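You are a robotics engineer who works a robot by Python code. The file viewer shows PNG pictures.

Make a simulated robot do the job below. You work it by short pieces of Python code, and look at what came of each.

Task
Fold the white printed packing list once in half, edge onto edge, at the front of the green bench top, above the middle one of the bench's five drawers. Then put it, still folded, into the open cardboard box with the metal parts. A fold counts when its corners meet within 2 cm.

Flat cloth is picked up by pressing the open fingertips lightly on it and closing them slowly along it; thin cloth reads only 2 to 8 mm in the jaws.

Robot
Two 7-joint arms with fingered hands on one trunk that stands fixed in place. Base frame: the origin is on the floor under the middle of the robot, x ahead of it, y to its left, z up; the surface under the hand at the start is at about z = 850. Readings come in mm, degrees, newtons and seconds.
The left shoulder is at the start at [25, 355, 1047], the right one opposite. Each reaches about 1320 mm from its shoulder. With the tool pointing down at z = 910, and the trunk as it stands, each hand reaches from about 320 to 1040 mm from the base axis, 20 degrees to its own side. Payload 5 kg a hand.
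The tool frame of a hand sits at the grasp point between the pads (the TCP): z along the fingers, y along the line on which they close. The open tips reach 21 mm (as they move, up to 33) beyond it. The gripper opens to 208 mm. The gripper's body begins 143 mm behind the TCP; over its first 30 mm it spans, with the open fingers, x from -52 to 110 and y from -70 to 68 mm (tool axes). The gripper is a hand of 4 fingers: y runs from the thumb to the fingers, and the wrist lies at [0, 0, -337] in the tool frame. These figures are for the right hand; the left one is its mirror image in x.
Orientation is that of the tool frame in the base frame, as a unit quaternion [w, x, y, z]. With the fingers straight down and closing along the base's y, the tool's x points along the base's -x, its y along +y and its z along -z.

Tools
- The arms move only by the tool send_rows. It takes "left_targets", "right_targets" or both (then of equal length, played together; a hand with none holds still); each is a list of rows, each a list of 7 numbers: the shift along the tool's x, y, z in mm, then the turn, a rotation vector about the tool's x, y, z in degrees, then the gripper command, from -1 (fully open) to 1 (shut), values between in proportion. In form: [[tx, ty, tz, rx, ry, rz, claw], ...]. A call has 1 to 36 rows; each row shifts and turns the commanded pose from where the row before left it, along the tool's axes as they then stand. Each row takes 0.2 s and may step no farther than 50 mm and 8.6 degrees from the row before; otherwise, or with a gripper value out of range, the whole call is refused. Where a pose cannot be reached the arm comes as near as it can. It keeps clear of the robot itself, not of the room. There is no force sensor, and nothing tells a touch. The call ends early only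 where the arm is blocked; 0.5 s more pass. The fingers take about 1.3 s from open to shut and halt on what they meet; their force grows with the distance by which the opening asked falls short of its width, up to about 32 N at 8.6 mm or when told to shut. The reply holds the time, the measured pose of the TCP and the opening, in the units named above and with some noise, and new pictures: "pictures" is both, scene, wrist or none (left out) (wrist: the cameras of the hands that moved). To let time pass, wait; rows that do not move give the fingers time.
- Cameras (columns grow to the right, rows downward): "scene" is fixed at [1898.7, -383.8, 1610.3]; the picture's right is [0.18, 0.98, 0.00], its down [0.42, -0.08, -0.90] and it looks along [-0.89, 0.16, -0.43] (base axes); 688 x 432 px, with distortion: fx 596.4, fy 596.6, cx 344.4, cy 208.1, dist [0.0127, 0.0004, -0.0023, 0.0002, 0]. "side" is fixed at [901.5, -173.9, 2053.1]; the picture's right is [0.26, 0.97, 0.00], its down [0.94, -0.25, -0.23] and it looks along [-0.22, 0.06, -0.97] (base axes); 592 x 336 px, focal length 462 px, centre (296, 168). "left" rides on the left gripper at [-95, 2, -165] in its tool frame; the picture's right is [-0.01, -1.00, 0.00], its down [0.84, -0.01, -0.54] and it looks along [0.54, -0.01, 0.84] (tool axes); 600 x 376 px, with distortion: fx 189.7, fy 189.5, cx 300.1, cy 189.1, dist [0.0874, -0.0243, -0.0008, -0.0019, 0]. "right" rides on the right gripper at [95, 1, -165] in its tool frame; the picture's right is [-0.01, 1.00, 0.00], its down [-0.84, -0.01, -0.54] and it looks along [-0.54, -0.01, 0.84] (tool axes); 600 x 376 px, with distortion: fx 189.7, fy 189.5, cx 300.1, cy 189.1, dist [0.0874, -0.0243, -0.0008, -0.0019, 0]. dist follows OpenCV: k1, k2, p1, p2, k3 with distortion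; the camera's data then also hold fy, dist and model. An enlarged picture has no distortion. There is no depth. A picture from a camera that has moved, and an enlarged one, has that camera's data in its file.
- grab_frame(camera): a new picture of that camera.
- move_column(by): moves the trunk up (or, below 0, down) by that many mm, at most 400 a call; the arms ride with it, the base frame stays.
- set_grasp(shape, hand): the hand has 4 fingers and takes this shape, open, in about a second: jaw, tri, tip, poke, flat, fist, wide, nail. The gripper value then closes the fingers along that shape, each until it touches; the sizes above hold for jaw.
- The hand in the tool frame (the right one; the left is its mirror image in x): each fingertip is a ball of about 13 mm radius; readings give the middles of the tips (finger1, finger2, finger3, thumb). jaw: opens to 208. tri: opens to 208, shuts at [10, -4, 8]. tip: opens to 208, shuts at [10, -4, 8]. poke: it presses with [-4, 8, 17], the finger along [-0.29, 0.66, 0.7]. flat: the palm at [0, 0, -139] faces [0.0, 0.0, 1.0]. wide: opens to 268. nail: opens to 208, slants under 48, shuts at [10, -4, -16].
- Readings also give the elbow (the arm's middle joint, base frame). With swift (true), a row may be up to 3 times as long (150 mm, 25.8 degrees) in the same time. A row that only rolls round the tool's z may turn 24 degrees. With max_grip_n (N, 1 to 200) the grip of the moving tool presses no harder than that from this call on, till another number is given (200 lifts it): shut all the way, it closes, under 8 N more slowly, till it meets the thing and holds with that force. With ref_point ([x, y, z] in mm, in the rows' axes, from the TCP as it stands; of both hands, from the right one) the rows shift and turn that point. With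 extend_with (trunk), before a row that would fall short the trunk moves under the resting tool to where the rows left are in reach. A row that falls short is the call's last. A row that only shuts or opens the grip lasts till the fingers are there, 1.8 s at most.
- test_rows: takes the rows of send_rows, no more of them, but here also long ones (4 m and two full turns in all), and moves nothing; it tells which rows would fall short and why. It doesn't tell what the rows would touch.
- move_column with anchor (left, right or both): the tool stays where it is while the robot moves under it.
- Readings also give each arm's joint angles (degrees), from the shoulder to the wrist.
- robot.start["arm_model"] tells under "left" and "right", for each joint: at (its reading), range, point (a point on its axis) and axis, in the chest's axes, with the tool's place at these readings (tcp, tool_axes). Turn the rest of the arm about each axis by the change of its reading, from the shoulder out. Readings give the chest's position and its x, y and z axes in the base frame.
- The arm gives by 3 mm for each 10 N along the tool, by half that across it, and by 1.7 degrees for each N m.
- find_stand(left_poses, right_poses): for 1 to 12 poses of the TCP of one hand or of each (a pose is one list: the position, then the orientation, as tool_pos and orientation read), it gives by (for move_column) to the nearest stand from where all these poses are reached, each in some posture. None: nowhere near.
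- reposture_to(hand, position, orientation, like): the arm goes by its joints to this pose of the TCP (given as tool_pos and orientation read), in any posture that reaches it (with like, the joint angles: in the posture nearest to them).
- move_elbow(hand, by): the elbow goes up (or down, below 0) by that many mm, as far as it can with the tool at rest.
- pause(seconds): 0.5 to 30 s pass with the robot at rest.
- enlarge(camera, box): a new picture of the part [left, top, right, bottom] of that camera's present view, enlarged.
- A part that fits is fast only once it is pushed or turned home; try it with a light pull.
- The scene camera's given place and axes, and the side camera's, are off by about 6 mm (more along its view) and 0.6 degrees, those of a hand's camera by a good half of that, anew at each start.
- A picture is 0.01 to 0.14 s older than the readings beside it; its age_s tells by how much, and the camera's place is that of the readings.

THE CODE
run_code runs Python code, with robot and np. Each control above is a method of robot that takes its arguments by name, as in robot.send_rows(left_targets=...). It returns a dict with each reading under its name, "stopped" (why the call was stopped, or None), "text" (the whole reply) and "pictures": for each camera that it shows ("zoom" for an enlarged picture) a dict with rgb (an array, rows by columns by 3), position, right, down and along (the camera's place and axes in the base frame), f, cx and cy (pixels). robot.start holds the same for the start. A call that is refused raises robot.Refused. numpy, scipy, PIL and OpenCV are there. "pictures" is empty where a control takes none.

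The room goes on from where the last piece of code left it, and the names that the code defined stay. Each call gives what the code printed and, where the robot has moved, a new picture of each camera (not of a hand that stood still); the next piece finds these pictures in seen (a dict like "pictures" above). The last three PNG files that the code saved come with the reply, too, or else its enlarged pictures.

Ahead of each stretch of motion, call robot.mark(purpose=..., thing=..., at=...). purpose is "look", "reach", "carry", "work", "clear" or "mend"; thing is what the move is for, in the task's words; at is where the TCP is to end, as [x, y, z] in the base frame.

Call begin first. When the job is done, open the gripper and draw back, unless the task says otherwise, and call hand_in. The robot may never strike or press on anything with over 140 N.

Request:
begin()

```text
The code runs in /workdir/runs/start0.
t: 0.0
left_tool_pos: [529.7, 215.3, 1126.2]
left_orientation: [0.0, -0.001, 1.0, 0.0]
left_gripper_width: 208.0
left_shape: jaw
left_fingertips: [[-29.0, 116.8, 8.1], [28.7, 117.2, 8.4], [29.0, -117.3, 7.4], [-28.7, -116.6, 7.6]]
left_joint angles: [116.6, 34.9, -71.7, 102.9, -59.4, 115.2, -11.4]
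left_elbow: [414.8, 618.5, 1244.8]
right_tool_pos: [532.7, -542.6, 1098.5]
right_orientation: [0.0, 0.0, 1.0, 0.0]
right_gripper_width: 208.1
right_shape: jaw
right_fingertips: [[28.6, 116.3, 9.3], [-29.8, 116.0, 9.0], [-29.2, -115.8, 8.8], [28.8, -116.9, 8.4]]
right_joint angles: [-1.4, 140.7, 13.1, 103.5, -38.9, 85.3, 108.8]
right_elbow: [79.8, -671.1, 1445.6]
trunk travel left (down, up): [-425.0, 196.0]
chest position: [6.0, -0.3, 1045.8]
chest axes: [[0.9998, 0.0, -0.0183], [0.0, 1.0, 0.0], [0.0183, 0.0, 0.9998]]
at 0 s; pictures: scene, right, left, side
```

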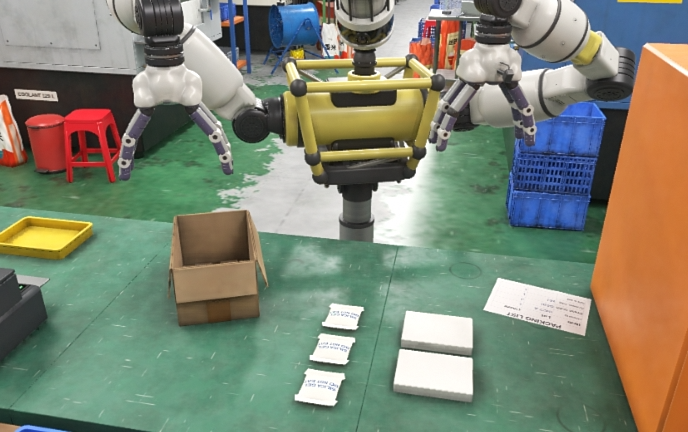

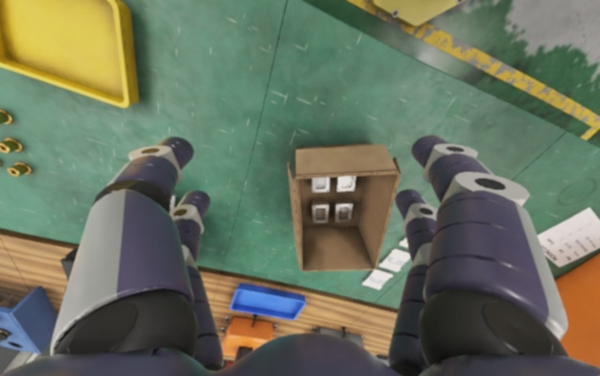

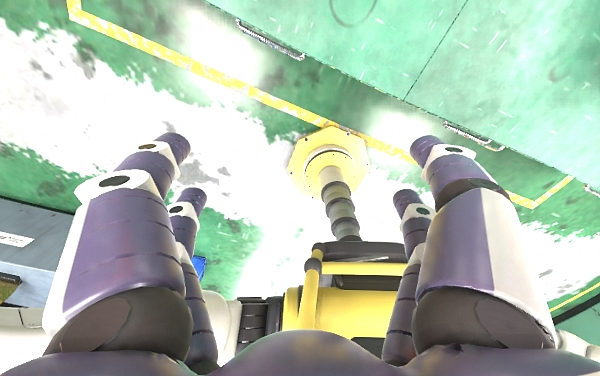

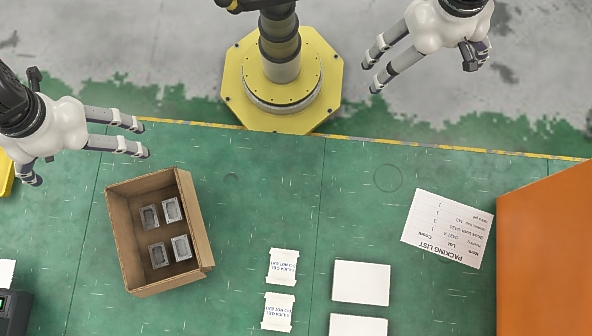

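```python
import numpy as np, cv2, json
from PIL import Image
S=robot.start
print(S.keys())
for k,v in S['pictures'].items():
    print(k,{a:(b if a!='rgb' else b.shape) for a,b in v.items()})
print(json.dumps(S['arm_model'],default=str))
z1=robot.enlarge(camera='side',box=[380,160,520,290])
z2=robot.enlarge(camera='scene',box=[460,250,620,350])
z3=robot.enlarge(camera='side',box=[80,150,240,310])
print(z1['text'])
print({a:(b if a!='rgb' else b.shape) for a,b in z1['pictures']['zoom'].items()})
```

```text
dict_keys(['stopped', 'text', 't', 'left_tool_pos', 'left_orientation', 'left_gripper_width', 'left_shape', 'left_fingertips', 'left_joint angles', 'left_elbow', 'right_tool_pos', 'right_orientation', 'right_gripper_width', 'right_shape', 'right_fingertips', 'right_joint angles', 'right_elbow', 'trunk travel left (down, up)', 'chest position', 'chest axes', 'pictures', 'arm_model'])
scene {'position': array([1898.7, -383.8, 1610.3]), 'right': array([0.1774, 0.9841, 0.    ]), 'down': array([ 0.4229, -0.0763, -0.9029]), 'along': array([-0.8886,  0.1602, -0.4298]), 'f': 596.4, 'cx': 344.4, 'cy': 208.1, 'fy': 596.6, 'dist': array([ 0.0127,  0.0004, -0.0023,  0.0002,  0.    ]), 'model': 'radial', 'age_s': 0.101, 'rgb': (432, 688, 3)}
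right {'position': array([ 438.1, -542.1, 1263.6]), 'right': array([1.630e-02, 9.999e-01, 5.000e-04]), 'down': array([ 0.8418, -0.014 ,  0.5396]), 'along': array([ 0.5396, -0.0085, -0.8419]), 'f': 189.7, 'cx': 300.1, 'cy': 189.1, 'fy': 189.5, 'dist': array([ 0.0874, -0.0243, -0.0008, -0.0019,  0.    ]), 'model': 'radial', 'age_s': 0.026, 'rgb': (376, 600, 3)}
left {'position': array([ 624.3,  217.6, 1290.7]), 'right': array([ 0.0146, -0.9999,  0.0018]), 'down': array([-0.8422, -0.0113,  0.539 ]), 'along': array([-0.5389, -0.0093, -0.8423]), 'f': 189.7, 'cx': 300.1, 'cy': 189.1, 'fy': 189.5, 'dist': array([ 0.0874, -0.0243, -0.0008, -0.0019,  0.    ]), 'model': 'radial', 'age_s': 0.045, 'rgb': (376, 600, 3)}
side {'position': array([ 901.5, -173.9, 2053.1]), 'right': array([0.2601, 0.9656, 0.    ]), 'down': array([ 0.9396, -0.2531, -0.2305]), 'along': array([-0.2226,  0.06  , -0.9731]), 'f': 461.6, 'cx': 296.0, 'cy': 168.0, 'age_s': 0.107, 'rgb': (336, 592, 3)}
{"left": {"at": [116.59, 34.9, -71.67, 102.91, -59.42, 115.16, -11.43], "range": [[-66.0, 170.0], [-23.0, 147.0], [-147.0, 147.0], [2.0, 144.0], [-164.0, 164.0], [-115.0, 115.0], [-172.0, 172.0]], "point": [[20.0, 268.6, 0.0], [20.0, 355.3, 0.0], [132.2, 442.8, 56.1], [406.6, 617.9, 206.6], [462.0, 498.7, 288.8], [517.1, 215.1, 426.1], [518.1, 215.1, 371.1]], "axis": [[0.0, -1.0, 0.0], [-0.4476, 0.0, 0.8942], [-0.7334, -0.5722, -0.3671], [0.5858, -0.2579, -0.7683], [-0.1724, 0.8867, -0.429], [0.9798, 0.1992, 0.018], [-0.0185, 0.0007, 0.9998]], "slides": [false, false, false, false, false, false, false], "tcp": [523.4, 214.9, 89.0], "tool_axes": [[-0.9998, -0.0011, -0.0185], [-0.0011, 1.0, -0.0007], [0.0185, -0.0007, -0.9998]]}, "right": {"at": [-1.37, 140.72, 13.14, 103.53, -38.9, 85.29, 108.75], "range": [[-66.0,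 170.0], [-23.0, 147.0], [-147.0, 147.0], [2.0, 144.0], [-164.0, 164.0], [-115.0, 115.0], [-172.0, 172.0]], "point": [[20.0, -268.6, 0.0], [20.0, -355.4, 0.0], [22.9, -452.1, 118.3], [65.8, -671.5, 398.8], [217.3, -644.8, 418.2], [519.7, -542.7, 397.7], [520.8, -542.7, 342.8]], "axis": [[0.0, -1.0, 0.0], [-0.9997, 0.0, 0.024], [0.0185, -0.6331, 0.7738], [-0.2124, 0.7538, 0.6218], [0.9455, 0.3192, -0.0639], [-0.3202, 0.9473, -0.0062], [0.0193, 0.0, -0.9998]], "slides": [false, false, false, false, false, false, false], "tcp": [526.3, -542.7, 60.7], "tool_axes": [[-0.9998, 0.0012, -0.0193], [0.0012, 1.0, 0.0], [0.0193, 0.0, -0.9998]]}}
2.58 times; it has an f, cx and cy of its own
{'position': array([ 901.5, -173.9, 2053.1]), 'right': array([0.2601, 0.9656, 0.    ]), 'down': array([ 0.9396, -0.2531, -0.2305]), 'along': array([-0.2226,  0.06  , -0.9731]), 'f': 1193.0, 'cx': -102.0, 'cy': 20.7, 'age_s': 0.107, 'rgb': (336, 592, 3)}
at 0 s; pictures: 002_zoom.png, 003_zoom.png, 004_zoom.png
```

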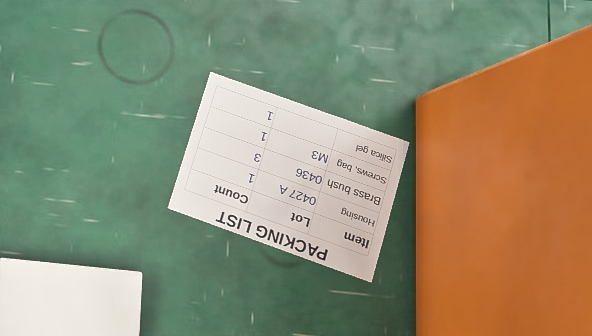

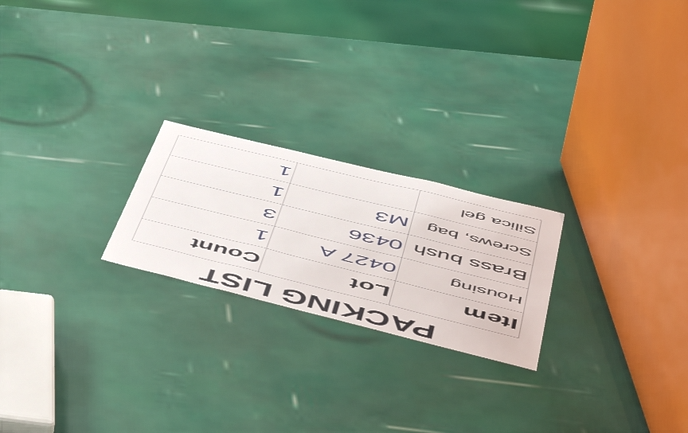

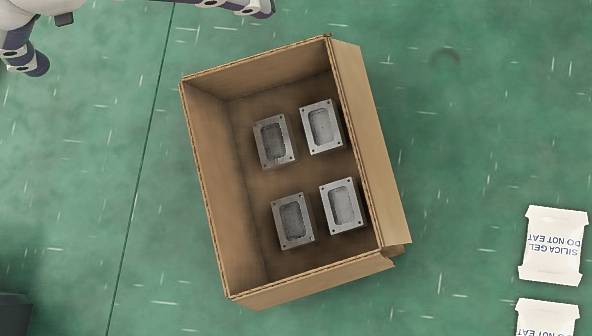

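```python
from scipy.spatial.transform import Rotation as Rot
def ray(p,u,v):
    if 'dist' in p and p.get('dist') is not None:
        K=np.array([[p['f'],0,p['cx']],[0,p.get('fy',p['f']),p['cy']],[0,0,1.]])
        xy=cv2.undistortPointsIter(np.array([[[u,v]]],float),K,np.array(p['dist'],float),None,None,(3,100,1e-9))[0,0]
    else:
        xy=np.array([(u-p['cx'])/p['f'],(v-p['cy'])/p.get('fy',p['f'])])
    d=xy[0]*np.array(p['right'])+xy[1]*np.array(p['down'])+np.array(p['along'])
    return np.array(p['position'],float),d/np.linalg.norm(d)
def onz(p,u,v,z=850):
    o,d=ray(p,u,v); return o+d*(z-o[2])/d[2]
def tri(*obs):
    A=np.zeros((3,3));b=np.zeros(3);rs=[]
    for p,u,v in obs:
        o,d=ray(p,u,v);M=np.eye(3)-np.outer(d,d);A+=M;b+=M@o;rs.append((o,M))
    X=np.linalg.solve(A,b)
    return X.round(1),[round(float(np.linalg.norm(M@(X-o))),1) for o,M in rs]
def proj(p,X):
    X=np.atleast_2d(X).astype(float)-np.array(p['position'])
    c=np.stack([X@np.array(p['right']),X@np.array(p['down']),X@np.array(p['along'])],1)
    K=np.array([[p['f'],0,p['cx']],[0,p.get('fy',p['f']),p['cy']],[0,0,1.]])
    d=np.array(p['dist'],float) if p.get('dist') is not None else np.zeros(5)
    return cv2.projectPoints(c,np.zeros(3),np.zeros(3),K,d)[0][:,0]
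np.set_printoptions(precision=1,suppress=True,linewidth=150)
Z1=z1['pictures']['zoom'];Z2=z2['pictures']['zoom'];Z3=z3['pictures']['zoom']
a=[(210,71.5),(409.5,142.5),(372,282.5),(167.5,208.5)]
b=[(164,120),(564.5,213),(537,371),(101,259.5)]
for A,B in zip(a,b):
    print(tri((Z1,*A),(Z2,*B)),onz(Z1,*A),onz(Z2,*B))
P=S['pictures']
print('edge side',[onz(P['side'],*q) for q in [(140,119),(325,136),(580,159)]])
print('edge scene',[onz(P['scene'],*q) for q in [(0,207),(398,246),(594,264)]])
print('seams',[onz(P['side'],*q) for q in [(325,140),(311,335),(106,130),(70,320)]])
zl=robot.enlarge(camera='left',box=[200,0,560,200])
zr=robot.enlarge(camera='right',box=[280,0,600,200])
zs=robot.enlarge(camera='side',box=[130,90,400,200])
```

```text
(array([760.3, 197.2, 842.7]), [0.5, 0.5]) [761.3 195.4 850. ] [771.2 191.1 850. ]
(array([882.6, 369.1, 842. ]), [1.6, 1.6]) [883.2 367.1 850. ] [893.4 359.4 850. ]
(array([1003.6,  283.1,  842.8]), [1.8, 1.8]) [1003.7  282.2  850. ] [1012.1  274.8  850. ]
(array([882.2, 110.7, 844.3]), [0.7, 0.7]) [882.5 110.1 850. ] [889.8 106.2 850. ]
edge side [array([ 381.2, -477.6,  850. ]), array([560.4,  -0.2, 850. ]), array([801. , 644.7, 850. ])]
edge scene [array([  141.5, -1103.3,   850. ]), array([578.8,  -3.3, 850. ]), array([754. , 449.5, 850. ])]
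seams [array([571.3,  -3.3, 850. ]), array([1044.7, -174.1,  850. ]), array([ 388.3, -573.1,  850. ]), array([ 855. , -742.9,  850. ])]
at 0 s; pictures: 005_zoom.png, 006_zoom.png, 007_zoom.png
```

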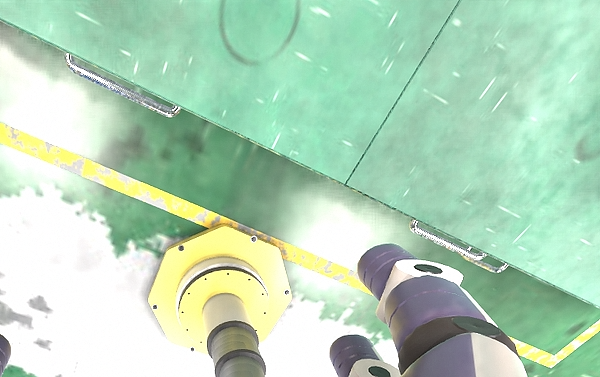

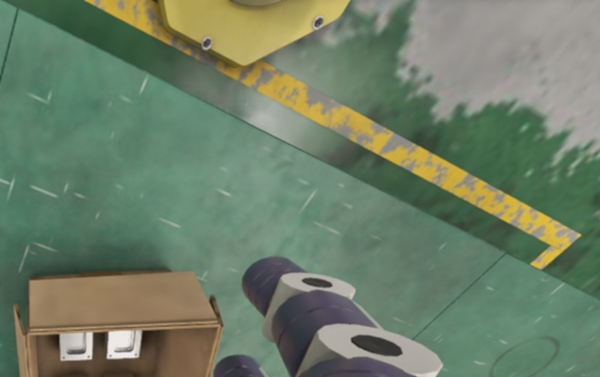

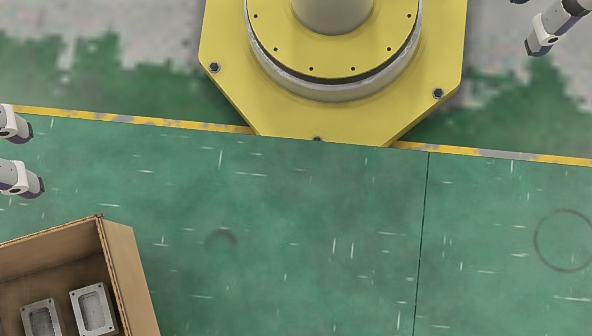

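```python
ZL=zl['pictures']['zoom']
print({a:(b if a!='rgb' else b.shape) for a,b in ZL.items()})
for k in P: Image.fromarray(P[k]['rgb']).save(f'start_{k}.jpg',quality=95)
za=robot.enlarge(camera='left',box=[400,90,600,220])
zb=robot.enlarge(camera='left',box=[0,0,320,200])
zc=robot.enlarge(camera='left',box=[430,110,530,172])
```

```text
{'position': array([ 624.3,  217.6, 1290.7]), 'right': array([ 0., -1.,  0.]), 'down': array([-0.8, -0. ,  0.5]), 'along': array([-0.5, -0. , -0.8]), 'f': 331.4, 'cx': 170.5, 'cy': 334.3, 'age_s': 0.045, 'rgb': (377, 600, 3)}
at 0 s; pictures: 008_zoom.png, 009_zoom.png, 010_zoom.png
```

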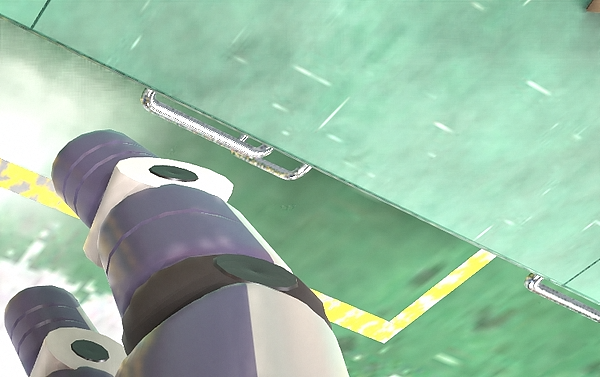

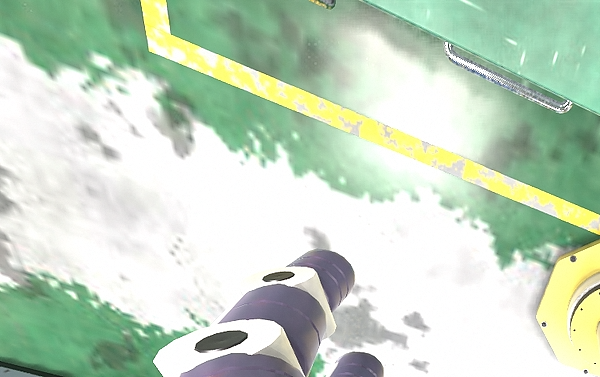

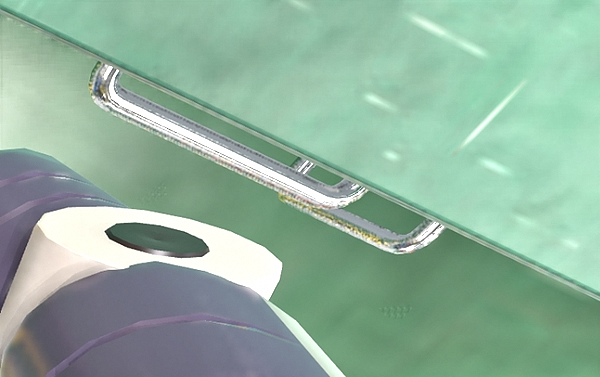

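```python
ZA=za['pictures']['zoom'];ZB=zb['pictures']['zoom'];ZC=zc['pictures']['zoom'];ZR=zr['pictures']['zoom'];ZS=zs['pictures']['zoom']
for z in (843,850):
    print(z,'edge left',[onz(ZL,*q,z) for q in [(0,19),(346,184),(600,312)]],[onz(ZA,*q,z) for q in [(0,11),(600,307)]])
    print('edge right',[onz(ZR,*q,z) for q in [(85,20),(505,253),(600,303)]],onz(ZR,17,8,z))
    print('edge side',[onz(ZS,*q,z) for q in [(20,116),(428,152),(590,167)]])
print('seam/edge',tri((ZL,346,184),(ZR,505,253),(ZS,428,152)))
print(tri((ZL,346,184),(P['scene'],398.5,246),(ZS,428,152)))
for name,pp,qs in [('h0',ZB,[(333,5)]),('h1',ZL,[(68,62),(177,112)]),('h2',ZC,[(95,95),(345,205)]),('h2b',ZC,[(282,195),(405,250)]),('h3',ZA,[(530,287),(600,320)])]:
    for z in (800,770,700,600,500):
        print(name,z,[onz(pp,*q,z) for q in qs])
```

```text
843 edge left [array([708.4, 387.9, 843. ]), array([562.8,  -2.5, 843. ]), array([ 387.6, -448.9,  843. ])] [array([573.9,  24.4, 843. ]), array([ 324.9, -623.3,  843. ])]
edge right [array([ 361. , -499.2,  843. ]), array([574.3,  10.3, 843. ]), array([641.6, 177. , 843. ])] [ 352.3 -558.3  843. ]
edge side [array([ 384.1, -483. ,  843. ]), array([563.2,   0. , 843. ]), array([634.4, 189.2, 843. ])]
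850 edge left [array([707.1, 385.3, 850. ]), array([563.7,   1. , 850. ]), array([ 391.3, -438.5,  850. ])] [array([574.7,  27.4, 850. ]), array([ 329.6, -610.1,  850. ])]
edge right [array([ 362.2, -499.9,  850. ]), array([572.1,   1.1, 850. ]), array([638.2, 165. , 850. ])] [ 353.7 -558.1  850. ]
edge side [array([ 387.1, -481.2,  850. ]), array([565.2,  -1. , 850. ]), array([635.9, 187.1, 850. ])]
seam/edge (array([567. ,  -0.3, 851.6]), [3.7, 4.6, 1.6])
(array([563.7,   0. , 843.1]), [2.3, 2.6, 0.5])
h0 800 [array([715.3, 442.2, 800. ])]
h0 770 [array([720.9, 456. , 770. ])]
h0 700 [array([733.9, 488. , 700. ])]
h0 600 [array([752.4, 533.8, 600. ])]
h0 500 [array([771. , 579.6, 500. ])]
h1 800 [array([681. , 335.6, 800. ]), array([635. , 208.9, 800. ])]
h1 770 [array([684.5, 342.8, 770. ]), array([635.7, 208.4, 770. ])]
h1 700 [array([692.6, 359.7, 700. ]), array([637.2, 207.1, 700. ])]
h1 600 [array([704.1, 383.7, 600. ]), array([639.4, 205.4, 600. ])]
h1 500 [array([715.7, 407.8, 500. ]), array([641.6, 203.6, 500. ])]
h2 800 [array([ 499.2, -136.2,  800. ]), array([ 454.5, -262.5,  800. ])]
h2 770 [array([ 491.6, -157.8,  770. ]), array([ 444.1, -291.8,  770. ])]
h2 700 [array([ 473.7, -208.3,  700. ]), array([ 419.9, -360.3,  700. ])]
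h2 600 [array([ 448.3, -280.4,  600. ]), array([ 385.3, -458.1,  600. ])]
h2 500 [array([ 422.8, -352.5,  500. ]), array([ 350.7, -556. ,  500. ])]
h2b 800 [array([ 458.5, -233.2,  800. ]), array([ 434.6, -299.4,  800. ])]
h2b 770 [array([ 448.4, -260.8,  770. ]), array([ 423., -331.,  770.])]
h2b 700 [array([ 424.8, -325.1,  700. ]), array([ 395.9, -404.8,  700. ])]
h2b 600 [array([ 391., -417.,  600.]), array([ 357.3, -510.2,  600. ])]
h2b 500 [array([ 357.2, -508.8,  500. ]), array([ 318.6, -615.5,  500. ])]
h3 800 [array([ 319.9, -610.5,  800. ]), array([ 279.4, -718.3,  800. ])]
h3 770 [array([ 301.3, -661.1,  770. ]), array([ 258.3, -775.5,  770. ])]
h3 700 [array([ 257.9, -779.2,  700. ]), array([ 209.1, -909. ,  700. ])]
h3 600 [array([ 195.9, -948. ,  600. ]), array([  138.8, -1099.7,   600. ])]
h3 500 [array([  133.9, -1116.8,   500. ]), array([   68.5, -1290.5,   500. ])]
at 0 s; pictures: none, as the robot has not moved
```

```python
zd=robot.enlarge(camera='right',box=[0,0,260,300])
ze=robot.enlarge(camera='scene',box=[480,268,596,340])
zf=robot.enlarge(camera='scene',box=[130,195,340,335])
```

```text
at 0 s; pictures: 011_zoom.png, 012_zoom.png, 013_zoom.png
```

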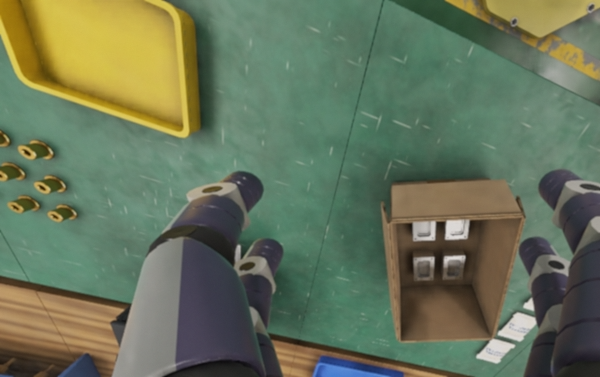

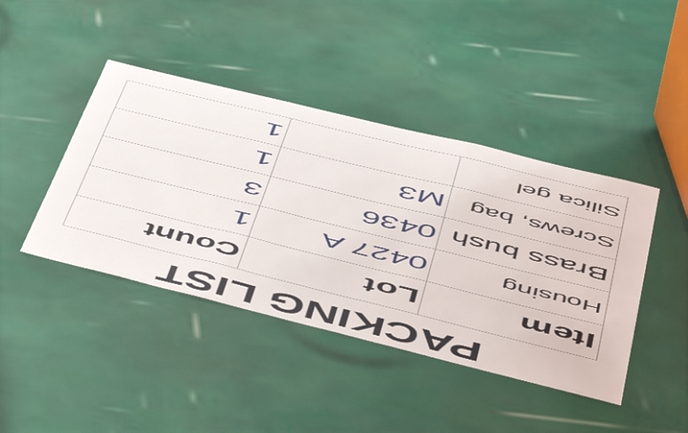

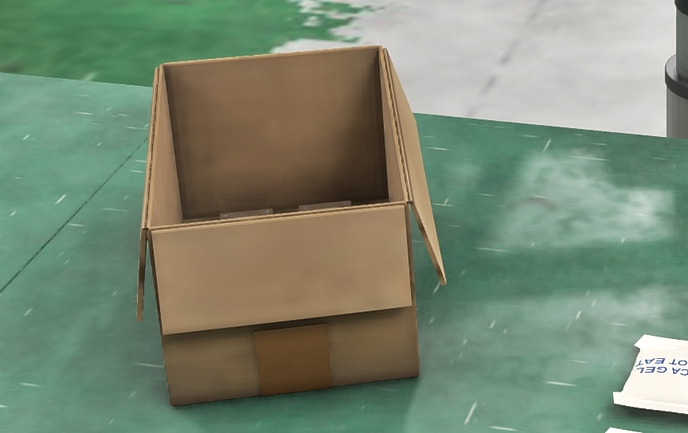

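```python
th=np.radians(20.8)
O=np.array([564.,-1.,0]); E=np.array([np.sin(th),np.cos(th),0]); N=np.array([np.cos(th),-np.sin(th),0]); UP=np.array([0,0,1.])
def B(s,d,z): return O+s*E+d*N+z*UP
def toB(X):
    X=np.asarray(X,float)-O; return np.stack([X@E,X@N,X@UP],-1)
def ortho(p,s0,s1,d0,d1,z=847,k=1.0,grid=100):
    # picture as the robot sees it: left = +s, up = +d
    ss=np.arange(s1,s0,-1/k); dd=np.arange(d1,d0,-1/k)
    Sg,Dg=np.meshgrid(ss,dd)
    X=O+Sg[...,None]*E+Dg[...,None]*N+z*UP
    Xf=X.reshape(-1,3); c=(Xf-np.array(p['position']))
    zc=c@np.array(p['along']); x=c@np.array(p['right'])/zc; y=c@np.array(p['down'])/zc
    r2=x*x+y*y; bad=(zc<=0)|(r2>4.2)
    if p.get('dist') is not None:
        k1,k2,p1,p2,k3=p['dist']; f=1+k1*r2+k2*r2*r2
        x,y=x*f+2*p1*x*y+p2*(r2+2*x*x), y*f+p1*(r2+2*y*y)+2*p2*x*y
    u=x*p['f']+p['cx']; v=y*p.get('fy',p['f'])+p['cy']; u[bad]=-10
    im=cv2.remap(np.ascontiguousarray(p['rgb']),u.reshape(Sg.shape).astype('f4'),v.reshape(Sg.shape).astype('f4'),cv2.INTER_CUBIC)
    if grid:
        for s in range(int(np.ceil(s0/grid))*grid,int(s1)+1,grid):
            xx=int(round((s1-s)*k)); cv2.line(im,(xx,0),(xx,8),(255,0,0),1); cv2.putText(im,str(s),(xx-12,20),0,0.35,(255,0,0),1)
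            for d in range(int(np.ceil(d0/grid))*grid,int(d1)+1,grid):
                yy=int(round((d1-d)*k)); cv2.drawMarker(im,(xx,yy),(255,0,0),0,5,1)
        for d in range(int(np.ceil(d0/grid))*grid,int(d1)+1,grid):
            yy=int(round((d1-d)*k)); cv2.putText(im,str(d),(2,yy+4),0,0.35,(255,0,0),1)
    return im
Image.fromarray(ortho(P['side'],-1000,800,-150,600,k=0.6)).save('o1.png')
Image.fromarray(ortho(P['right'],-1900,1000,-200,900,k=0.4,grid=200)).save('o2.png')
Image.fromarray(ortho(P['scene'],-1500,1000,-200,900,k=0.45,grid=200)).save('o3.png')
```

```text
at 0 s; pictures: o1.png, o2.png, o3.png
```

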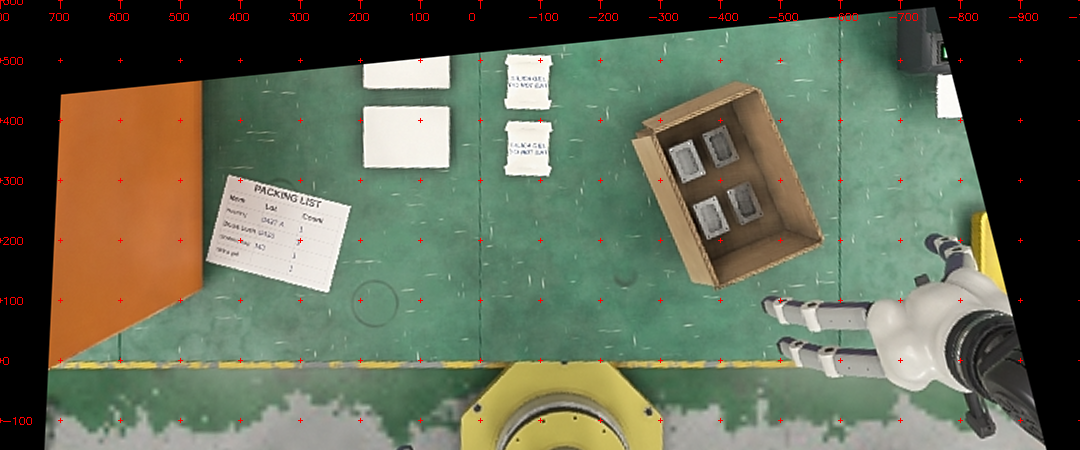

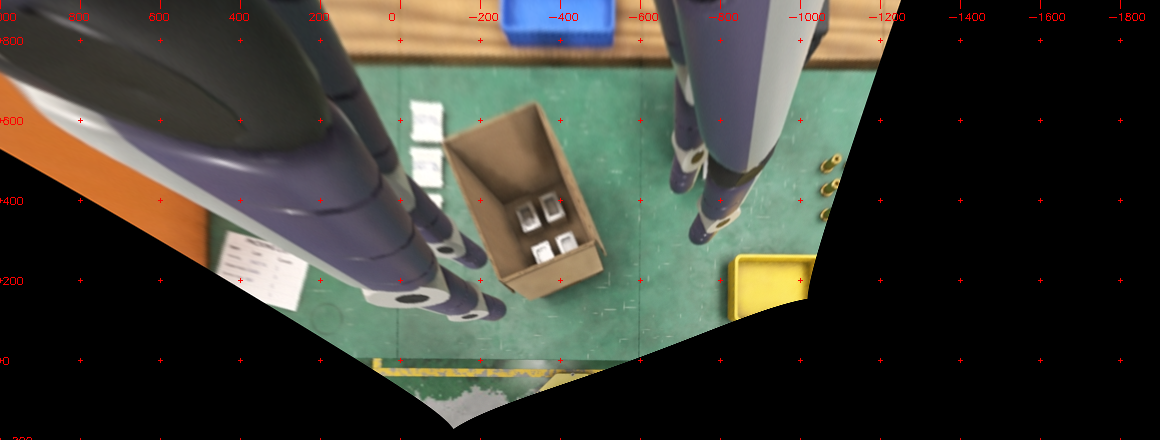

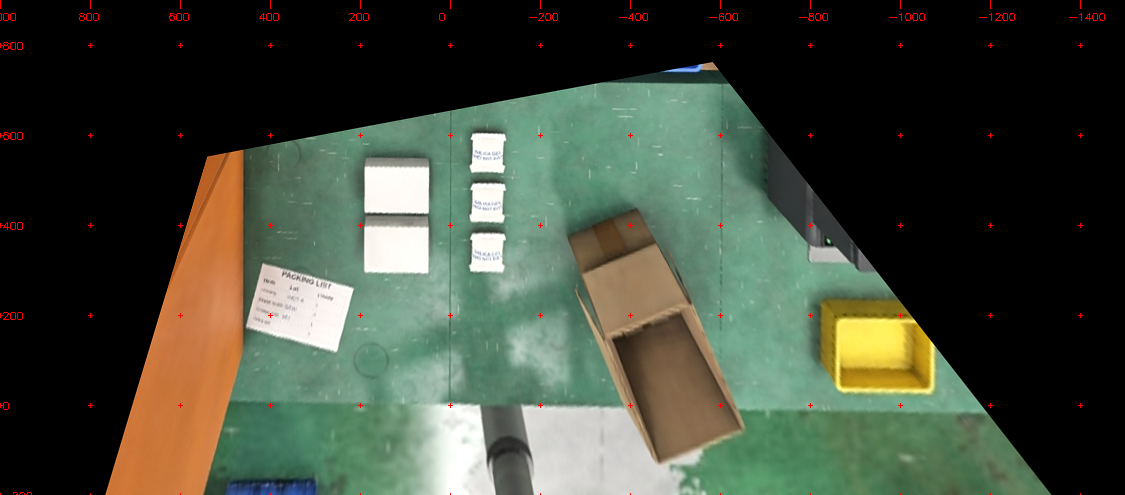

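```python
ZF=zf['pictures']['zoom'];ZE=ze['pictures']['zoom'];ZD=zd['pictures']['zoom']
boxtop=[]
for a_,b_,c_ in [((181,79),(158,65),(391,222)),((329,35),(383,46),(522,217)),((381,251),(410,203),(494,338)),((227,298),(146,230),(397,341))]:
    X,r=tri((Z3,*a_),(ZF,*b_),(ZD,*c_)); boxtop.append(X); print(X,r,toB(X))
boxtop=np.array(boxtop)
print('flap',tri((Z3,411,242),(ZF,445,284)),toB(tri((Z3,411,242),(ZF,445,284))[0]))
print('cab',toB(onz(Z1,416,97,847)),toB(onz(Z2,561,160,847)))
o,d=ray(P['scene'],644,44); 
c0=onz(Z2,561,160,847); t=np.linalg.lstsq(d[:2,None],(c0-o)[:2],rcond=None)[0][0]; print('cab top',o+t*d,toB(o+t*d))
print('paper',[toB(onz(Z1,*q,847)) for q in a])
print('paper',[toB(onz(Z2,*q,847)) for q in b])
AM=S['arm_model']
def fk(hand,q,chest=None,allp=False):
    m=AM[hand]; R=np.eye(3); t=np.zeros(3); pts=[]
    for i in range(7):
        ax=np.array(m['axis'][i]); ax=ax/np.linalg.norm(ax); p=np.array(m['point'][i])
        pts.append(R@p+t)
        Ri=Rot.from_rotvec(ax*np.radians(q[i]-m['at'][i])).as_matrix()
        t=t+R@(p-Ri@p); R=R@Ri
    tcp=R@np.array(m['tcp'])+t; Rt=R@np.array(m['tool_axes']).T
    cp,ca=chest if chest else (np.array(S['chest position']),np.array(S['chest axes']).T)
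    out=(cp+ca@tcp,ca@Rt)
    return out+(np.array([cp+ca@p for p in pts]),) if allp else out
for h in('left','right'):
    print(fk(h,S[h+'_joint angles'],allp=True))
```

```text
[ 589.5 -552.3  991.4] [1.5, 0.9, 1.1] [-506.3  219.6  991.4]
[ 584.3 -384.4  990.1] [3.6, 1.4, 4.3] [-351.2  155.1  990.1]
[ 830.2 -375.3  991.1] [1.7, 2.0, 0.9] [-255.4  381.8  991.1]
[ 835.  -545.3  991.2] [1.1, 3.2, 4.1] [-412.6  446.6  991.2]
flap (array([ 823.5, -354.4,  920.3]), [0.5, 0.5]) [-238.2  368.1  920.3]
cab [465.3 119.5 847. ] [462.5 122.5 847. ]
cab top [ 844.8  390.6 1399. ] [ 465.8  123.4 1399. ]
paper [array([254.4, 114. , 847. ]), array([458.7, 167.2, 847. ]), array([422.1, 310.3, 847. ]), array([217.6, 258. , 847. ])]
paper [array([253.7, 120.5, 847. ]), array([455.2, 175.2, 847. ]), array([418.1, 316.8, 847. ]), array([216.3, 262.1, 847. ])]
(array([ 530.9,  214.9, 1125.1]), array([[-1., -0., -0.],
       [-0.,  1.,  0.],
       [ 0.,  0., -1.]]), array([[  26. ,  268.3, 1045.4],
       [  26. ,  355. , 1045.4],
       [ 139.2,  442.5, 1099.5],
       [ 416.3,  617.6, 1245. ],
       [ 473.2,  498.4, 1326.1],
       [ 530.9,  214.8, 1462.3],
       [ 530.9,  214.8, 1407.3]]))
(array([ 533.4, -543.4, 1096.5]), array([[-1.,  0.,  0.],
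       [ 0.,  1.,  0.],
       [-0.,  0., -1.]]), array([[  26. , -268.9, 1045.4],
       [  26. , -355.7, 1045.4],
       [  31.1, -452.4, 1163.6],
       [  79.3, -672. , 1443.2],
       [ 231.2, -645.4, 1459.7],
       [ 533.2, -543.6, 1433.6],
       [ 533.2, -543.5, 1378.6]]))
at 0 s; pictures: none, as the robot has not moved
```

```python
from scipy.optimize import least_squares
def q2R(q): return Rot.from_quat([q[1],q[2],q[3],q[0]]).as_matrix()
def R2q(R):
    q=Rot.from_matrix(R).as_quat(); return [float(q[3]),float(q[0]),float(q[1]),float(q[2])]
def pose7(p,R): return [float(x) for x in p]+R2q(R)
def Rzx(z,x):
    z=np.array(z,float);z/=np.linalg.norm(z);x=np.array(x,float);x-=z*(x@z);x/=np.linalg.norm(x);return np.stack([x,np.cross(z,x),z],1)
def chest_at(dz): return (np.array(S['chest position'])+[0,0,dz],np.array(S['chest axes']).T)
def ik(hand,p,R,q0,dz=0,w=0.02):
    lo,hi=np.array(AM[hand]['range']).T
    def f(q):
        pp,RR=fk(hand,q,chest_at(dz))
        return np.r_[pp-p,300*Rot.from_matrix(R.T@RR).as_rotvec(),w*(q-q0)]
    r=least_squares(f,np.clip(q0,lo+1e-3,hi-1e-3),bounds=(lo,hi),max_nfev=60)
    return r.x,np.linalg.norm(r.fun[:6])
def ik_all(hand,p,R,dz=0,n=25,seed=0):
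    rg=np.random.default_rng(seed); lo,hi=np.array(AM[hand]['range']).T; out=[]
    for i in range(n):
        q,e=ik(hand,p,R,rg.uniform(lo,hi),dz)
        if e<1: out.append((q,fk(hand,q,chest_at(dz),True)[2][3]))
    return sorted(out,key=lambda t:t[1][2])
def flipR(phi,yaw,cam=-1):
    u=np.array([np.cos(np.radians(yaw)),np.sin(np.radians(yaw)),0]); v=np.cross(UP,u)
    return Rzx(u*np.cos(np.radians(phi))-UP*np.sin(np.radians(phi)),cam*v)
for cam in(-1,1):
  for phi,p in [(0,(450,-210,850)),(20,(450,-210,850)),(35,(450,-210,855)),(135,(640,-210,875)),(150,(640,-210,875))]:
    r=robot.find_stand(right_poses=[pose7(p,flipR(phi,0,cam))])
    print(cam,phi,r['text'])
for dz in (0,190):
  for phi,p in [(15,(450,-210,850)),(140,(640,-210,875))]:
    print('dz',dz,'phi',phi)
    for q,e in ik_all('right',np.array(p,float),flipR(phi,0,-1),dz,n=16): print('  ',q,e)
```

```text
-1 0 by: None
-1 20 by: None
-1 35 by: -400.0
-1 135 by: 0.0
-1 150 by: None
1 0 by: None
1 20 by: None
1 35 by: None
1 135 by: 0.0
1 150 by: None
dz 0 phi 15
dz 0 phi 140
   [ 112.2   13.  -129.6   60.1  154.9 -115.  -143.5] [ 503.5 -442.6 1204.9]
   [ 112.3   13.  -129.7   60.1  -25.1  115.    36.5] [ 503.4 -442.4 1205.3]
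   [ 118.3    6.3 -147.    60.1  -13.1  111.9   26.5] [ 492.6 -391.6 1250.3]
dz 190 phi 15
dz 190 phi 140
   [  87.8   17.4 -103.2   57.3  127.7 -115.  -136.8] [ 521.8 -473.6 1198.8]
   [  87.8   17.4 -103.2   57.3  -52.3  115.    43.1] [ 521.8 -473.6 1199. ]
   [ 104.7    5.6 -147.    57.2  -18.8  102.1   24.3] [ 528.  -385.6 1325.6]
at 0 s; pictures: scene, side
```

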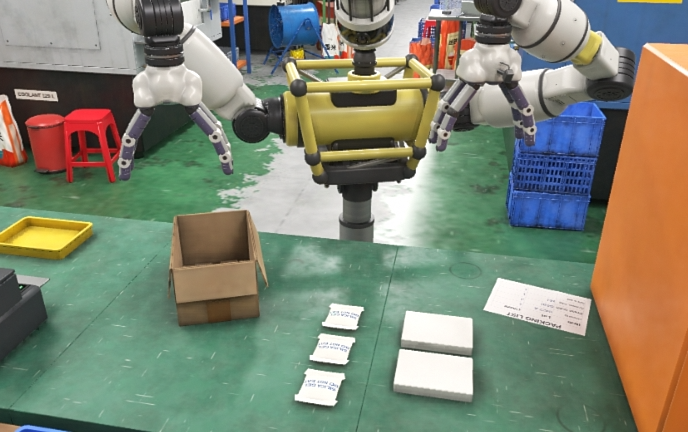

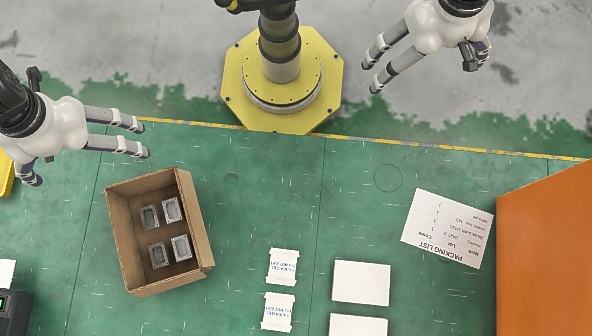

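```python
import time
t0=time.time()
for hand in('left','right'):
  for s in(-250,-120):
    p=B(s,-20,850)
    print(hand,'s',s,p)
    for yaw in ((-115,-100,-85,-70,-55,-40,-20) if hand=='left' else (0,15,30,45,60,75)):
        row=[]
        for phi in(0,20,35):
            for cam in(-1,1):
                r=robot.find_stand(**{hand+'_poses':[pose7(p,flipR(phi,yaw,cam))]})
                row.append(r['by'])
        print('  yaw',yaw,row)
print(time.time()-t0)
```

```text
left s -250 [ 456.5 -227.6  850. ]
  yaw -115 [0.0, 0.0, 0.0, 0.0, 0.0, 0.0]
  yaw -100 [0.0, 0.0, 0.0, 0.0, 0.0, 0.0]
  yaw -85 [0.0, 0.0, 0.0, 0.0, 0.0, 0.0]
  yaw -70 [0.0, 0.0, 0.0, 0.0, 0.0, 0.0]
  yaw -55 [0.0, 0.0, 0.0, 0.0, 0.0, 0.0]
  yaw -40 [100.0, 100.0, 0.0, 0.0, 0.0, 0.0]
  yaw -20 [100.0, 100.0, None, None, None, None]
left s -120 [ 502.7 -106.1  850. ]
  yaw -115 [0.0, 0.0, 0.0, 0.0, 0.0, 0.0]
  yaw -100 [0.0, 0.0, 0.0, 0.0, 0.0, 0.0]
  yaw -85 [0.0, 0.0, 0.0, 0.0, 0.0, 0.0]
  yaw -70 [0.0, 0.0, 0.0, 0.0, 0.0, 0.0]
  yaw -55 [0.0, 0.0, 100.0, 100.0, 0.0, 0.0]
  yaw -40 [0.0, 0.0, 100.0, 100.0, 0.0, 0.0]
  yaw -20 [100.0, 100.0, 0.0, 0.0, 0.0, 0.0]
right s -250 [ 456.5 -227.6  850. ]
  yaw 0 [None, None, None, None, -400.0, -400.0]
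  yaw 15 [None, None, None, None, -400.0, -400.0]
  yaw 30 [None, None, None, None, -400.0, -400.0]
  yaw 45 [None, None, None, None, -400.0, -400.0]
  yaw 60 [100.0, 100.0, -400.0, -400.0, -300.0, -300.0]
  yaw 75 [0.0, 0.0, 0.0, 0.0, 0.0, 0.0]
right s -120 [ 502.7 -106.1  850. ]
  yaw 0 [100.0, 100.0, None, None, None, None]
  yaw 15 [None, None, None, None, -300.0, -300.0]
  yaw 30 [None, None, None, None, -400.0, None]
  yaw 45 [100.0, 100.0, None, None, -300.0, -300.0]
  yaw 60 [100.0, 100.0, -400.0, -400.0, -300.0, -300.0]
  yaw 75 [0.0, 0.0, 0.0, 0.0, 0.0, 0.0]
29.106515407562256
at 0 s; pictures: scene, side
```

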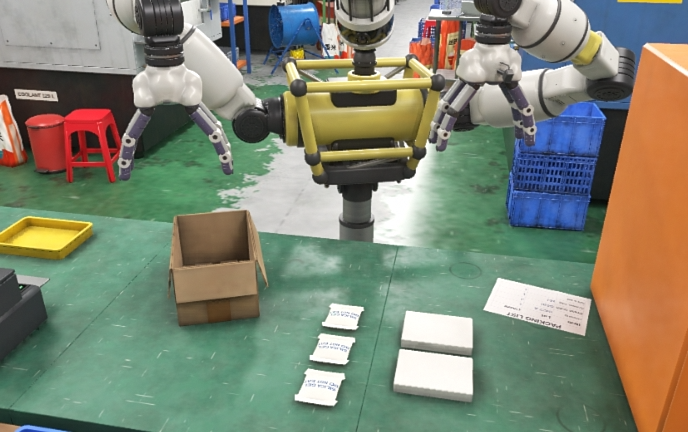

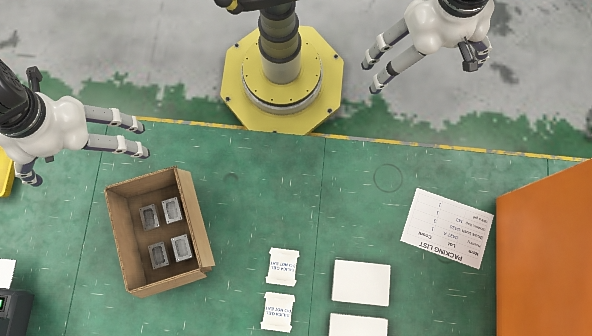

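```python
from scipy.spatial.transform import Slerp
def hdir(y): return np.array([np.cos(np.radians(y)),np.sin(np.radians(y)),0.])
def rot(ax,deg): return Rot.from_rotvec(np.asarray(ax,float)/np.linalg.norm(ax)*np.radians(deg)).as_matrix()
CMD={h:(np.array(S[h+'_tool_pos'],float),q2R(S[h+'_orientation']),-1.0) for h in('left','right')}
def rows_from(start,poses):
    p,R=start[0],start[1]; out=[]
    for p2,R2,g in poses:
        out.append([float(x) for x in np.r_[R.T@(p2-p),np.degrees(Rot.from_matrix(R.T@R2).as_rotvec()),g]]); p,R=p2,R2
    return out
ZT=847.
uy=2.; U=hdir(uy); V=np.cross(UP,U)
PC=B(-190,54.5,ZT)
def PP(u,v,h,C=None): return (PC if C is None else C)+u*U+v*V+h*UP
def downR(yawy): 
    y=hdir(yawy); return Rzx(-UP,np.cross(y,-UP))
p0=np.array([884.,238.,ZT])
Rp=Rzx(hdir(uy-45),hdir(uy+45))
def flip_pose(phi,tcp0,R0=Rp):
    M=rot(V,phi); return PC+M@(tcp0-PC),M@R0
tcp0=PP(-105+32.5,74-32.5,0)-8*Rp[:,2]
path=[(p0+[0,0,80],downR(54.6),0.6),(p0+[0,0,30],downR(54.6),0.6),(B(50,130,ZT+30),downR(30),0.6),(PP(8,0,30),downR(uy),0.6),
      (PP(-30,40,90),rot(UP,-20)@rot(V,-25)@downR(uy),0.4),(tcp0-90*Rp[:,2]+[0,0,50],rot(Rp[:,0],20)@Rp,0.4),(tcp0-70*Rp[:,2],Rp,0.4),(tcp0,Rp,0.4)]
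path+=[flip_pose(ph,tcp0)+(1,) for ph in range(15,166,15)]
r=robot.test_rows(left_targets=rows_from(CMD['left'],path)); print(r['text']); print(r.keys())
for p,R,g in path: print(p,R[:,2].round(2),robot.find_stand(left_poses=[pose7(p,R)])['by'])
for yaw in(0,-15,-30,-60,-80,-90):
    print('box yaw',yaw,[robot.find_stand(left_poses=[pose7(np.array([720,-460,z]),flipR(ph,yaw,1))])['by'] for ph,z in((35,990),(45,960),(55,940),(70,940))])
```

```text
left hand would fall short: row 6, 7, 8, 9, 10 (row 6: joint 4 at its end (1 is at the shoulder); short by 51.0 mm and 19.0 degrees; another posture of the arm reaches the last pose; with extend_with the robot looks for a place from which the rows are in reach)
left fingertips at the last pose, as now bent (base frame): [[666.0, -174.0, 759.0], [625.0, -134.0, 748.0], [565.0, -136.0, 974.0], [606.0, -175.0, 985.0]]
dict_keys(['stopped', 'text', 'left hand would fall short', 'left fingertips at the last pose, as now bent (base frame)', 'pictures'])
[884. 238. 927.] [-0. -0. -1.] 100.0
[884. 238. 877.] [-0. -0. -1.] 100.0
[703.3  -0.4 877. ] [-0. -0. -1.] 0.0
[ 555.5 -197.7  877. ] [-0. -0. -1.] 0.0
[ 516.1 -159.   937. ] [ 0.4 -0.1 -0.9] 0.0
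[401.9 -92.2 897. ] [ 0.7 -0.6 -0.3] None
[ 416.5 -105.8  847. ] [ 0.7 -0.7  0. ] 100.0
[ 467.7 -153.6  847. ] [ 0.7 -0.7  0. ] 0.0
[ 470.4 -153.5  867.2] [ 0.7 -0.7 -0.2] 100.0
[ 478.2 -153.2  886.1] [ 0.6 -0.7 -0.3] 100.0
[ 490.6 -152.8  902.3] [ 0.5 -0.7 -0.5] 0.0
[ 506.8 -152.2  914.7] [ 0.4 -0.7 -0.6] 0.0
[ 525.6 -151.5  922.5] [ 0.2 -0.7 -0.7] 0.0
[ 545.8 -150.8  925.2] [ 0.  -0.7 -0.7] 0.0
[ 566.  -150.1  922.5] [-0.2 -0.7 -0.7] 0.0
[ 584.9 -149.5  914.7] [-0.3 -0.7 -0.6] 0.0
[ 601.1 -148.9  902.3] [-0.5 -0.7 -0.5] 0.0
[ 613.5 -148.5  886.1] [-0.6 -0.7 -0.3] -100.0
[ 621.3 -148.2  867.2] [-0.7 -0.7 -0.2] -300.0
box yaw 0 [None, None, None, None]
box yaw -15 [None, None, None, None]
box yaw -30 [None, None, None, None]
box yaw -60 [0.0, 100.0, None, None]
box yaw -80 [0.0, 100.0, None, None]
box yaw -90 [0.0, 0.0, None, None]
at 0 s; pictures: scene, side
```

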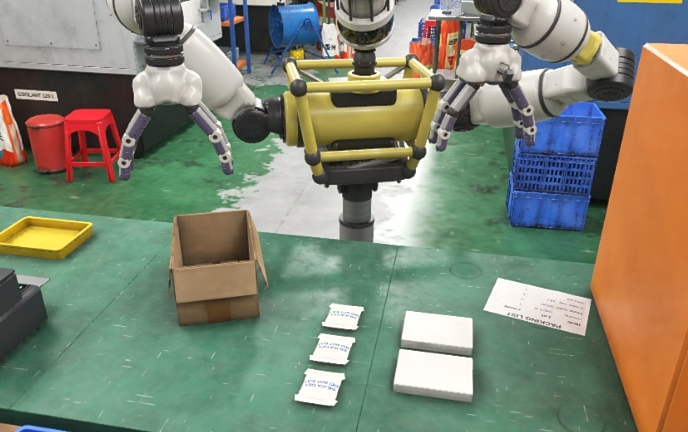

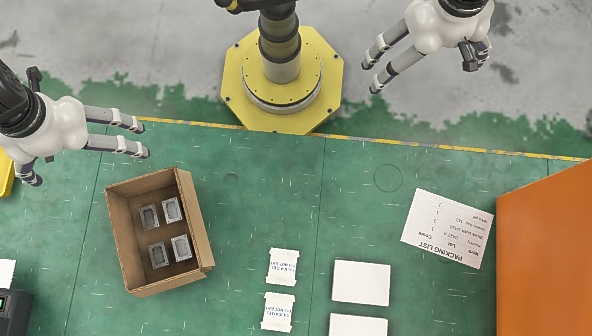

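```python
def show(hand,p,R,dz,n=14):
    sol=ik_all(hand,np.array(p,float),R,dz,n=n)
    print(hand,np.array(p),'z',R[:,2].round(2),'dz',dz,len(sol))
    last=None
    for q,e in sol:
        if last is None or np.linalg.norm(e-last)>25: print('    ',q,e)
        last=e
for dz in(0,100,190):
    show('left',(720,-460,940),flipR(55,-60,1),dz)
    show('left',(670,-430,960),flipR(55,-60,1),dz)
for dz in(0,100):
    show('left',tcp0,Rp,dz)
    show('left',tcp0-50*Rp[:,2],Rp,dz)
    show('left',*flip_pose(135,tcp0),dz)
    show('left',p0+[0,0,25],downR(54.6),dz)
```

```text
left [ 720 -460  940] z [ 0.3 -0.5 -0.8] dz 0 4
     [ 89.3 -23.  -62.6  56.9  63.  -78.5  15.1] [ 482.5  125.5 1048.4]
     [  96.7  -20.3  -74.3   56.9 -103.6   71.  -162.1] [ 488.3  144.7 1101.1]
     [ 106.2  -18.9  -88.8   56.9  -86.6   61.2 -161.1] [ 479.3  154.4 1169.2]
left [ 670 -430  960] z [ 0.3 -0.5 -0.8] dz 0 4
     [ 81.2 -23.  -52.7  69.7  51.3 -90.6  17.7] [480.7 128.8 989.2]
     [ 94.2 -16.2 -69.8  69.7  71.2 -77.4  25. ] [ 504.1  178.9 1084.3]
     [  98.7  -14.9  -75.5   69.7 -102.5   72.6 -153.7] [ 503.7  189.2 1118.9]
     [ 111.9  -13.5  -92.1   69.7  -83.7   58.7 -152.8] [ 481.4  199.9 1217.7]
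left [ 720 -460  940] z [ 0.3 -0.5 -0.8] dz 100 5
     [ 77.6 -23.  -61.1  60.6  52.1 -78.   13.8] [ 474.1  125.9 1057. ]
     [ 86.6 -19.5 -74.2  60.6  66.7 -69.5  19. ] [ 493.7  150.8 1119.6]
     [ 101.1  -18.2  -94.6   60.6  -90.6   55.  -157.6] [ 491.8  160.6 1224.7]
     [ 118.   -23.  -118.9   60.6  123.9  -37.9   15.4] [ 441.   125.9 1336.2]
left [ 670 -430  960] z [ 0.3 -0.5 -0.8] dz 100 4
     [ 69.6 -22.9 -53.4  73.5  42.1 -89.4  15. ] [460.3 129.3 998.7]
     [ 89.6 -14.1 -77.3  73.5  68.9 -70.8  27.9] [ 511.4  195.6 1141.2]
     [ 107.4  -13.4  -98.1   73.5  -88.9   52.4 -148.4] [ 494.9  200.9 1277.5]
left [ 720 -460  940] z [ 0.3 -0.5 -0.8] dz 190 6
     [ 68.6 -23.  -60.9  61.3  44.5 -75.6  11.4] [ 454.7  126.  1077.9]
     [ 81.8 -18.6 -79.7  61.3  64.3 -64.1  20.1] [ 492.3  158.1 1165.9]
     [  95.7  -18.4  -99.    61.3  -95.    50.3 -155.4] [ 496.8  159.1 1268. ]
     [ 108.9  -22.6 -117.8   61.3  -70.2   36.3 -158.1] [ 467.2  129.1 1359.4]
left [ 670 -430  960] z [ 0.3 -0.5 -0.8] dz 190 6
     [ 60.7 -22.3 -54.7  74.6  35.5 -86.3  12.1] [ 433.8  133.8 1021.3]
     [ 85.4 -13.1 -83.5  74.6  65.9 -65.   29.9] [ 512.   203.3 1191.9]
     [ 102.6  -14.1 -103.1   74.6  -94.4   47.5 -144.8] [ 503.2  195.7 1324.5]
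     [ 116.4  -19.2 -119.1   74.6  -73.3   32.3 -147.4] [ 459.   156.6 1420.4]
     [ 122.6  -22.9 -126.4   74.6  121.3  -25.6   26.5] [ 427.8  129.  1455.8]
left [ 467.7 -153.6  847. ] z [ 0.7 -0.7  0. ] dz 0 4
     [-32.1 -23.  -40.6 141.7  15.6 -46.8 -48.9] [-201.4  133.6  645. ]
     [ 105.    -4.7 -132.   141.7  162.9  103.8  -51.8] [ 522.7  285.8 1143.4]
     [ 120.3  -19.9 -138.6  141.7   -4.9 -108.2  151.4] [ 450.5  158.6 1251.2]
left [ 431.2 -119.5  847. ] z [ 0.7 -0.7  0. ] dz 0 0
left [ 601.1 -148.9  902.3] z [-0.5 -0.7 -0.5] dz 0 6
     [  53.2   -8.7  -19.9   83.7   84.7 -113.    94.3] [443.9 265.1 765.5]
     [ 57.3  -0.3 -30.9  83.7 -84.8 102.9 -85.7] [467.3 333.3 788.8]
     [ 74.5  16.1 -62.1  83.7 -57.6  78.8 -93.8] [509.  464.3 919.7]
     [ 80.2  18.4 -71.   83.7 -49.9  73.6 -97.7] [514.  482.9 964.4]
     [ 107.7   17.8 -111.8   83.7   -8.7   59.5 -124.5] [ 505.   477.7 1174.2]
left [884. 238. 872.] z [-0. -0. -1.] dz 0 3
     [ 91.9  20.  -69.6  61.3 -99.6 108.5 -85.6] [ 516.4  496.9 1065.8]
     [ 107.9   21.1 -102.3   61.3  -73.4   92.3  -86.6] [ 495.8  504.7 1179.4]
     [ 126.     9.2 -145.9   61.3  146.1  -73.8   79.8] [ 458.6  415.5 1310.5]
left [ 467.7 -153.6  847. ] z [ 0.7 -0.7  0. ] dz 100 5
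     [ 15.3  21.9 -73.2 134.  -41.1 -46.4  53.8] [156.2 511.8 676.9]
     [ -37.9  -23.   -32.2  134.  -143.8   40.2  111. ] [-239.7  137.7  766.9]
     [  94.1   -6.5 -140.2  134.   153.4  105.2  -52.2] [ 530.5  273.8 1143.6]
     [ 103.7  -19.  -146.3  134.1  -15.8 -111.3  144.2] [ 496.3  169.3 1219. ]
left [ 431.2 -119.5  847. ] z [ 0.7 -0.7  0. ] dz 100 5
     [ 10.6  26.  -73.5 138.7 -44.7 -45.6  53.7] [115.2 546.4 680.2]
     [ -43.   -19.9  -31.1  138.6 -139.1   40.5  107.7] [-279.9  163.4  783.8]
     [-45.  -23.  -30.1 138.7  43.  -43.1 -76.6] [-284.2  138.7  801.8]
     [  90.4   -4.5 -142.1  138.7  148.1  109.9  -57.1] [ 531.8  292.  1109.9]
     [  96.4  -12.7 -146.1  138.7  -24.9 -115.   133.2] [ 519.3  222.8 1160.2]
left [ 601.1 -148.9  902.3] z [-0.5 -0.7 -0.5] dz 100 5
     [  47.7   -4.1  -25.7   83.1   84.8 -107.4   86.9] [418.  302.4 821.9]
     [ 67.2  16.1 -62.8  83.1 117.6 -77.8  81.1] [489.2 464.6 959.6]
     [  74.6   18.9  -74.1   83.1  -52.6   71.  -103.4] [ 502.4  485.9 1015. ]
     [ 101.6   16.9 -114.6   83.1  -10.2   56.2 -129.9] [ 517.9  470.5 1221.2]
left [884. 238. 872.] z [-0. -0. -1.] dz 100 2
     [  85.4   21.6  -70.7   64.6 -102.4  103.1  -84.7] [ 511.5  510.2 1110.1]
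     [ 121.1    9.5 -147.    64.6  143.8  -66.2   81.6] [ 479.6  419.  1371.8]
at 0 s; pictures: none, as the robot has not moved
```

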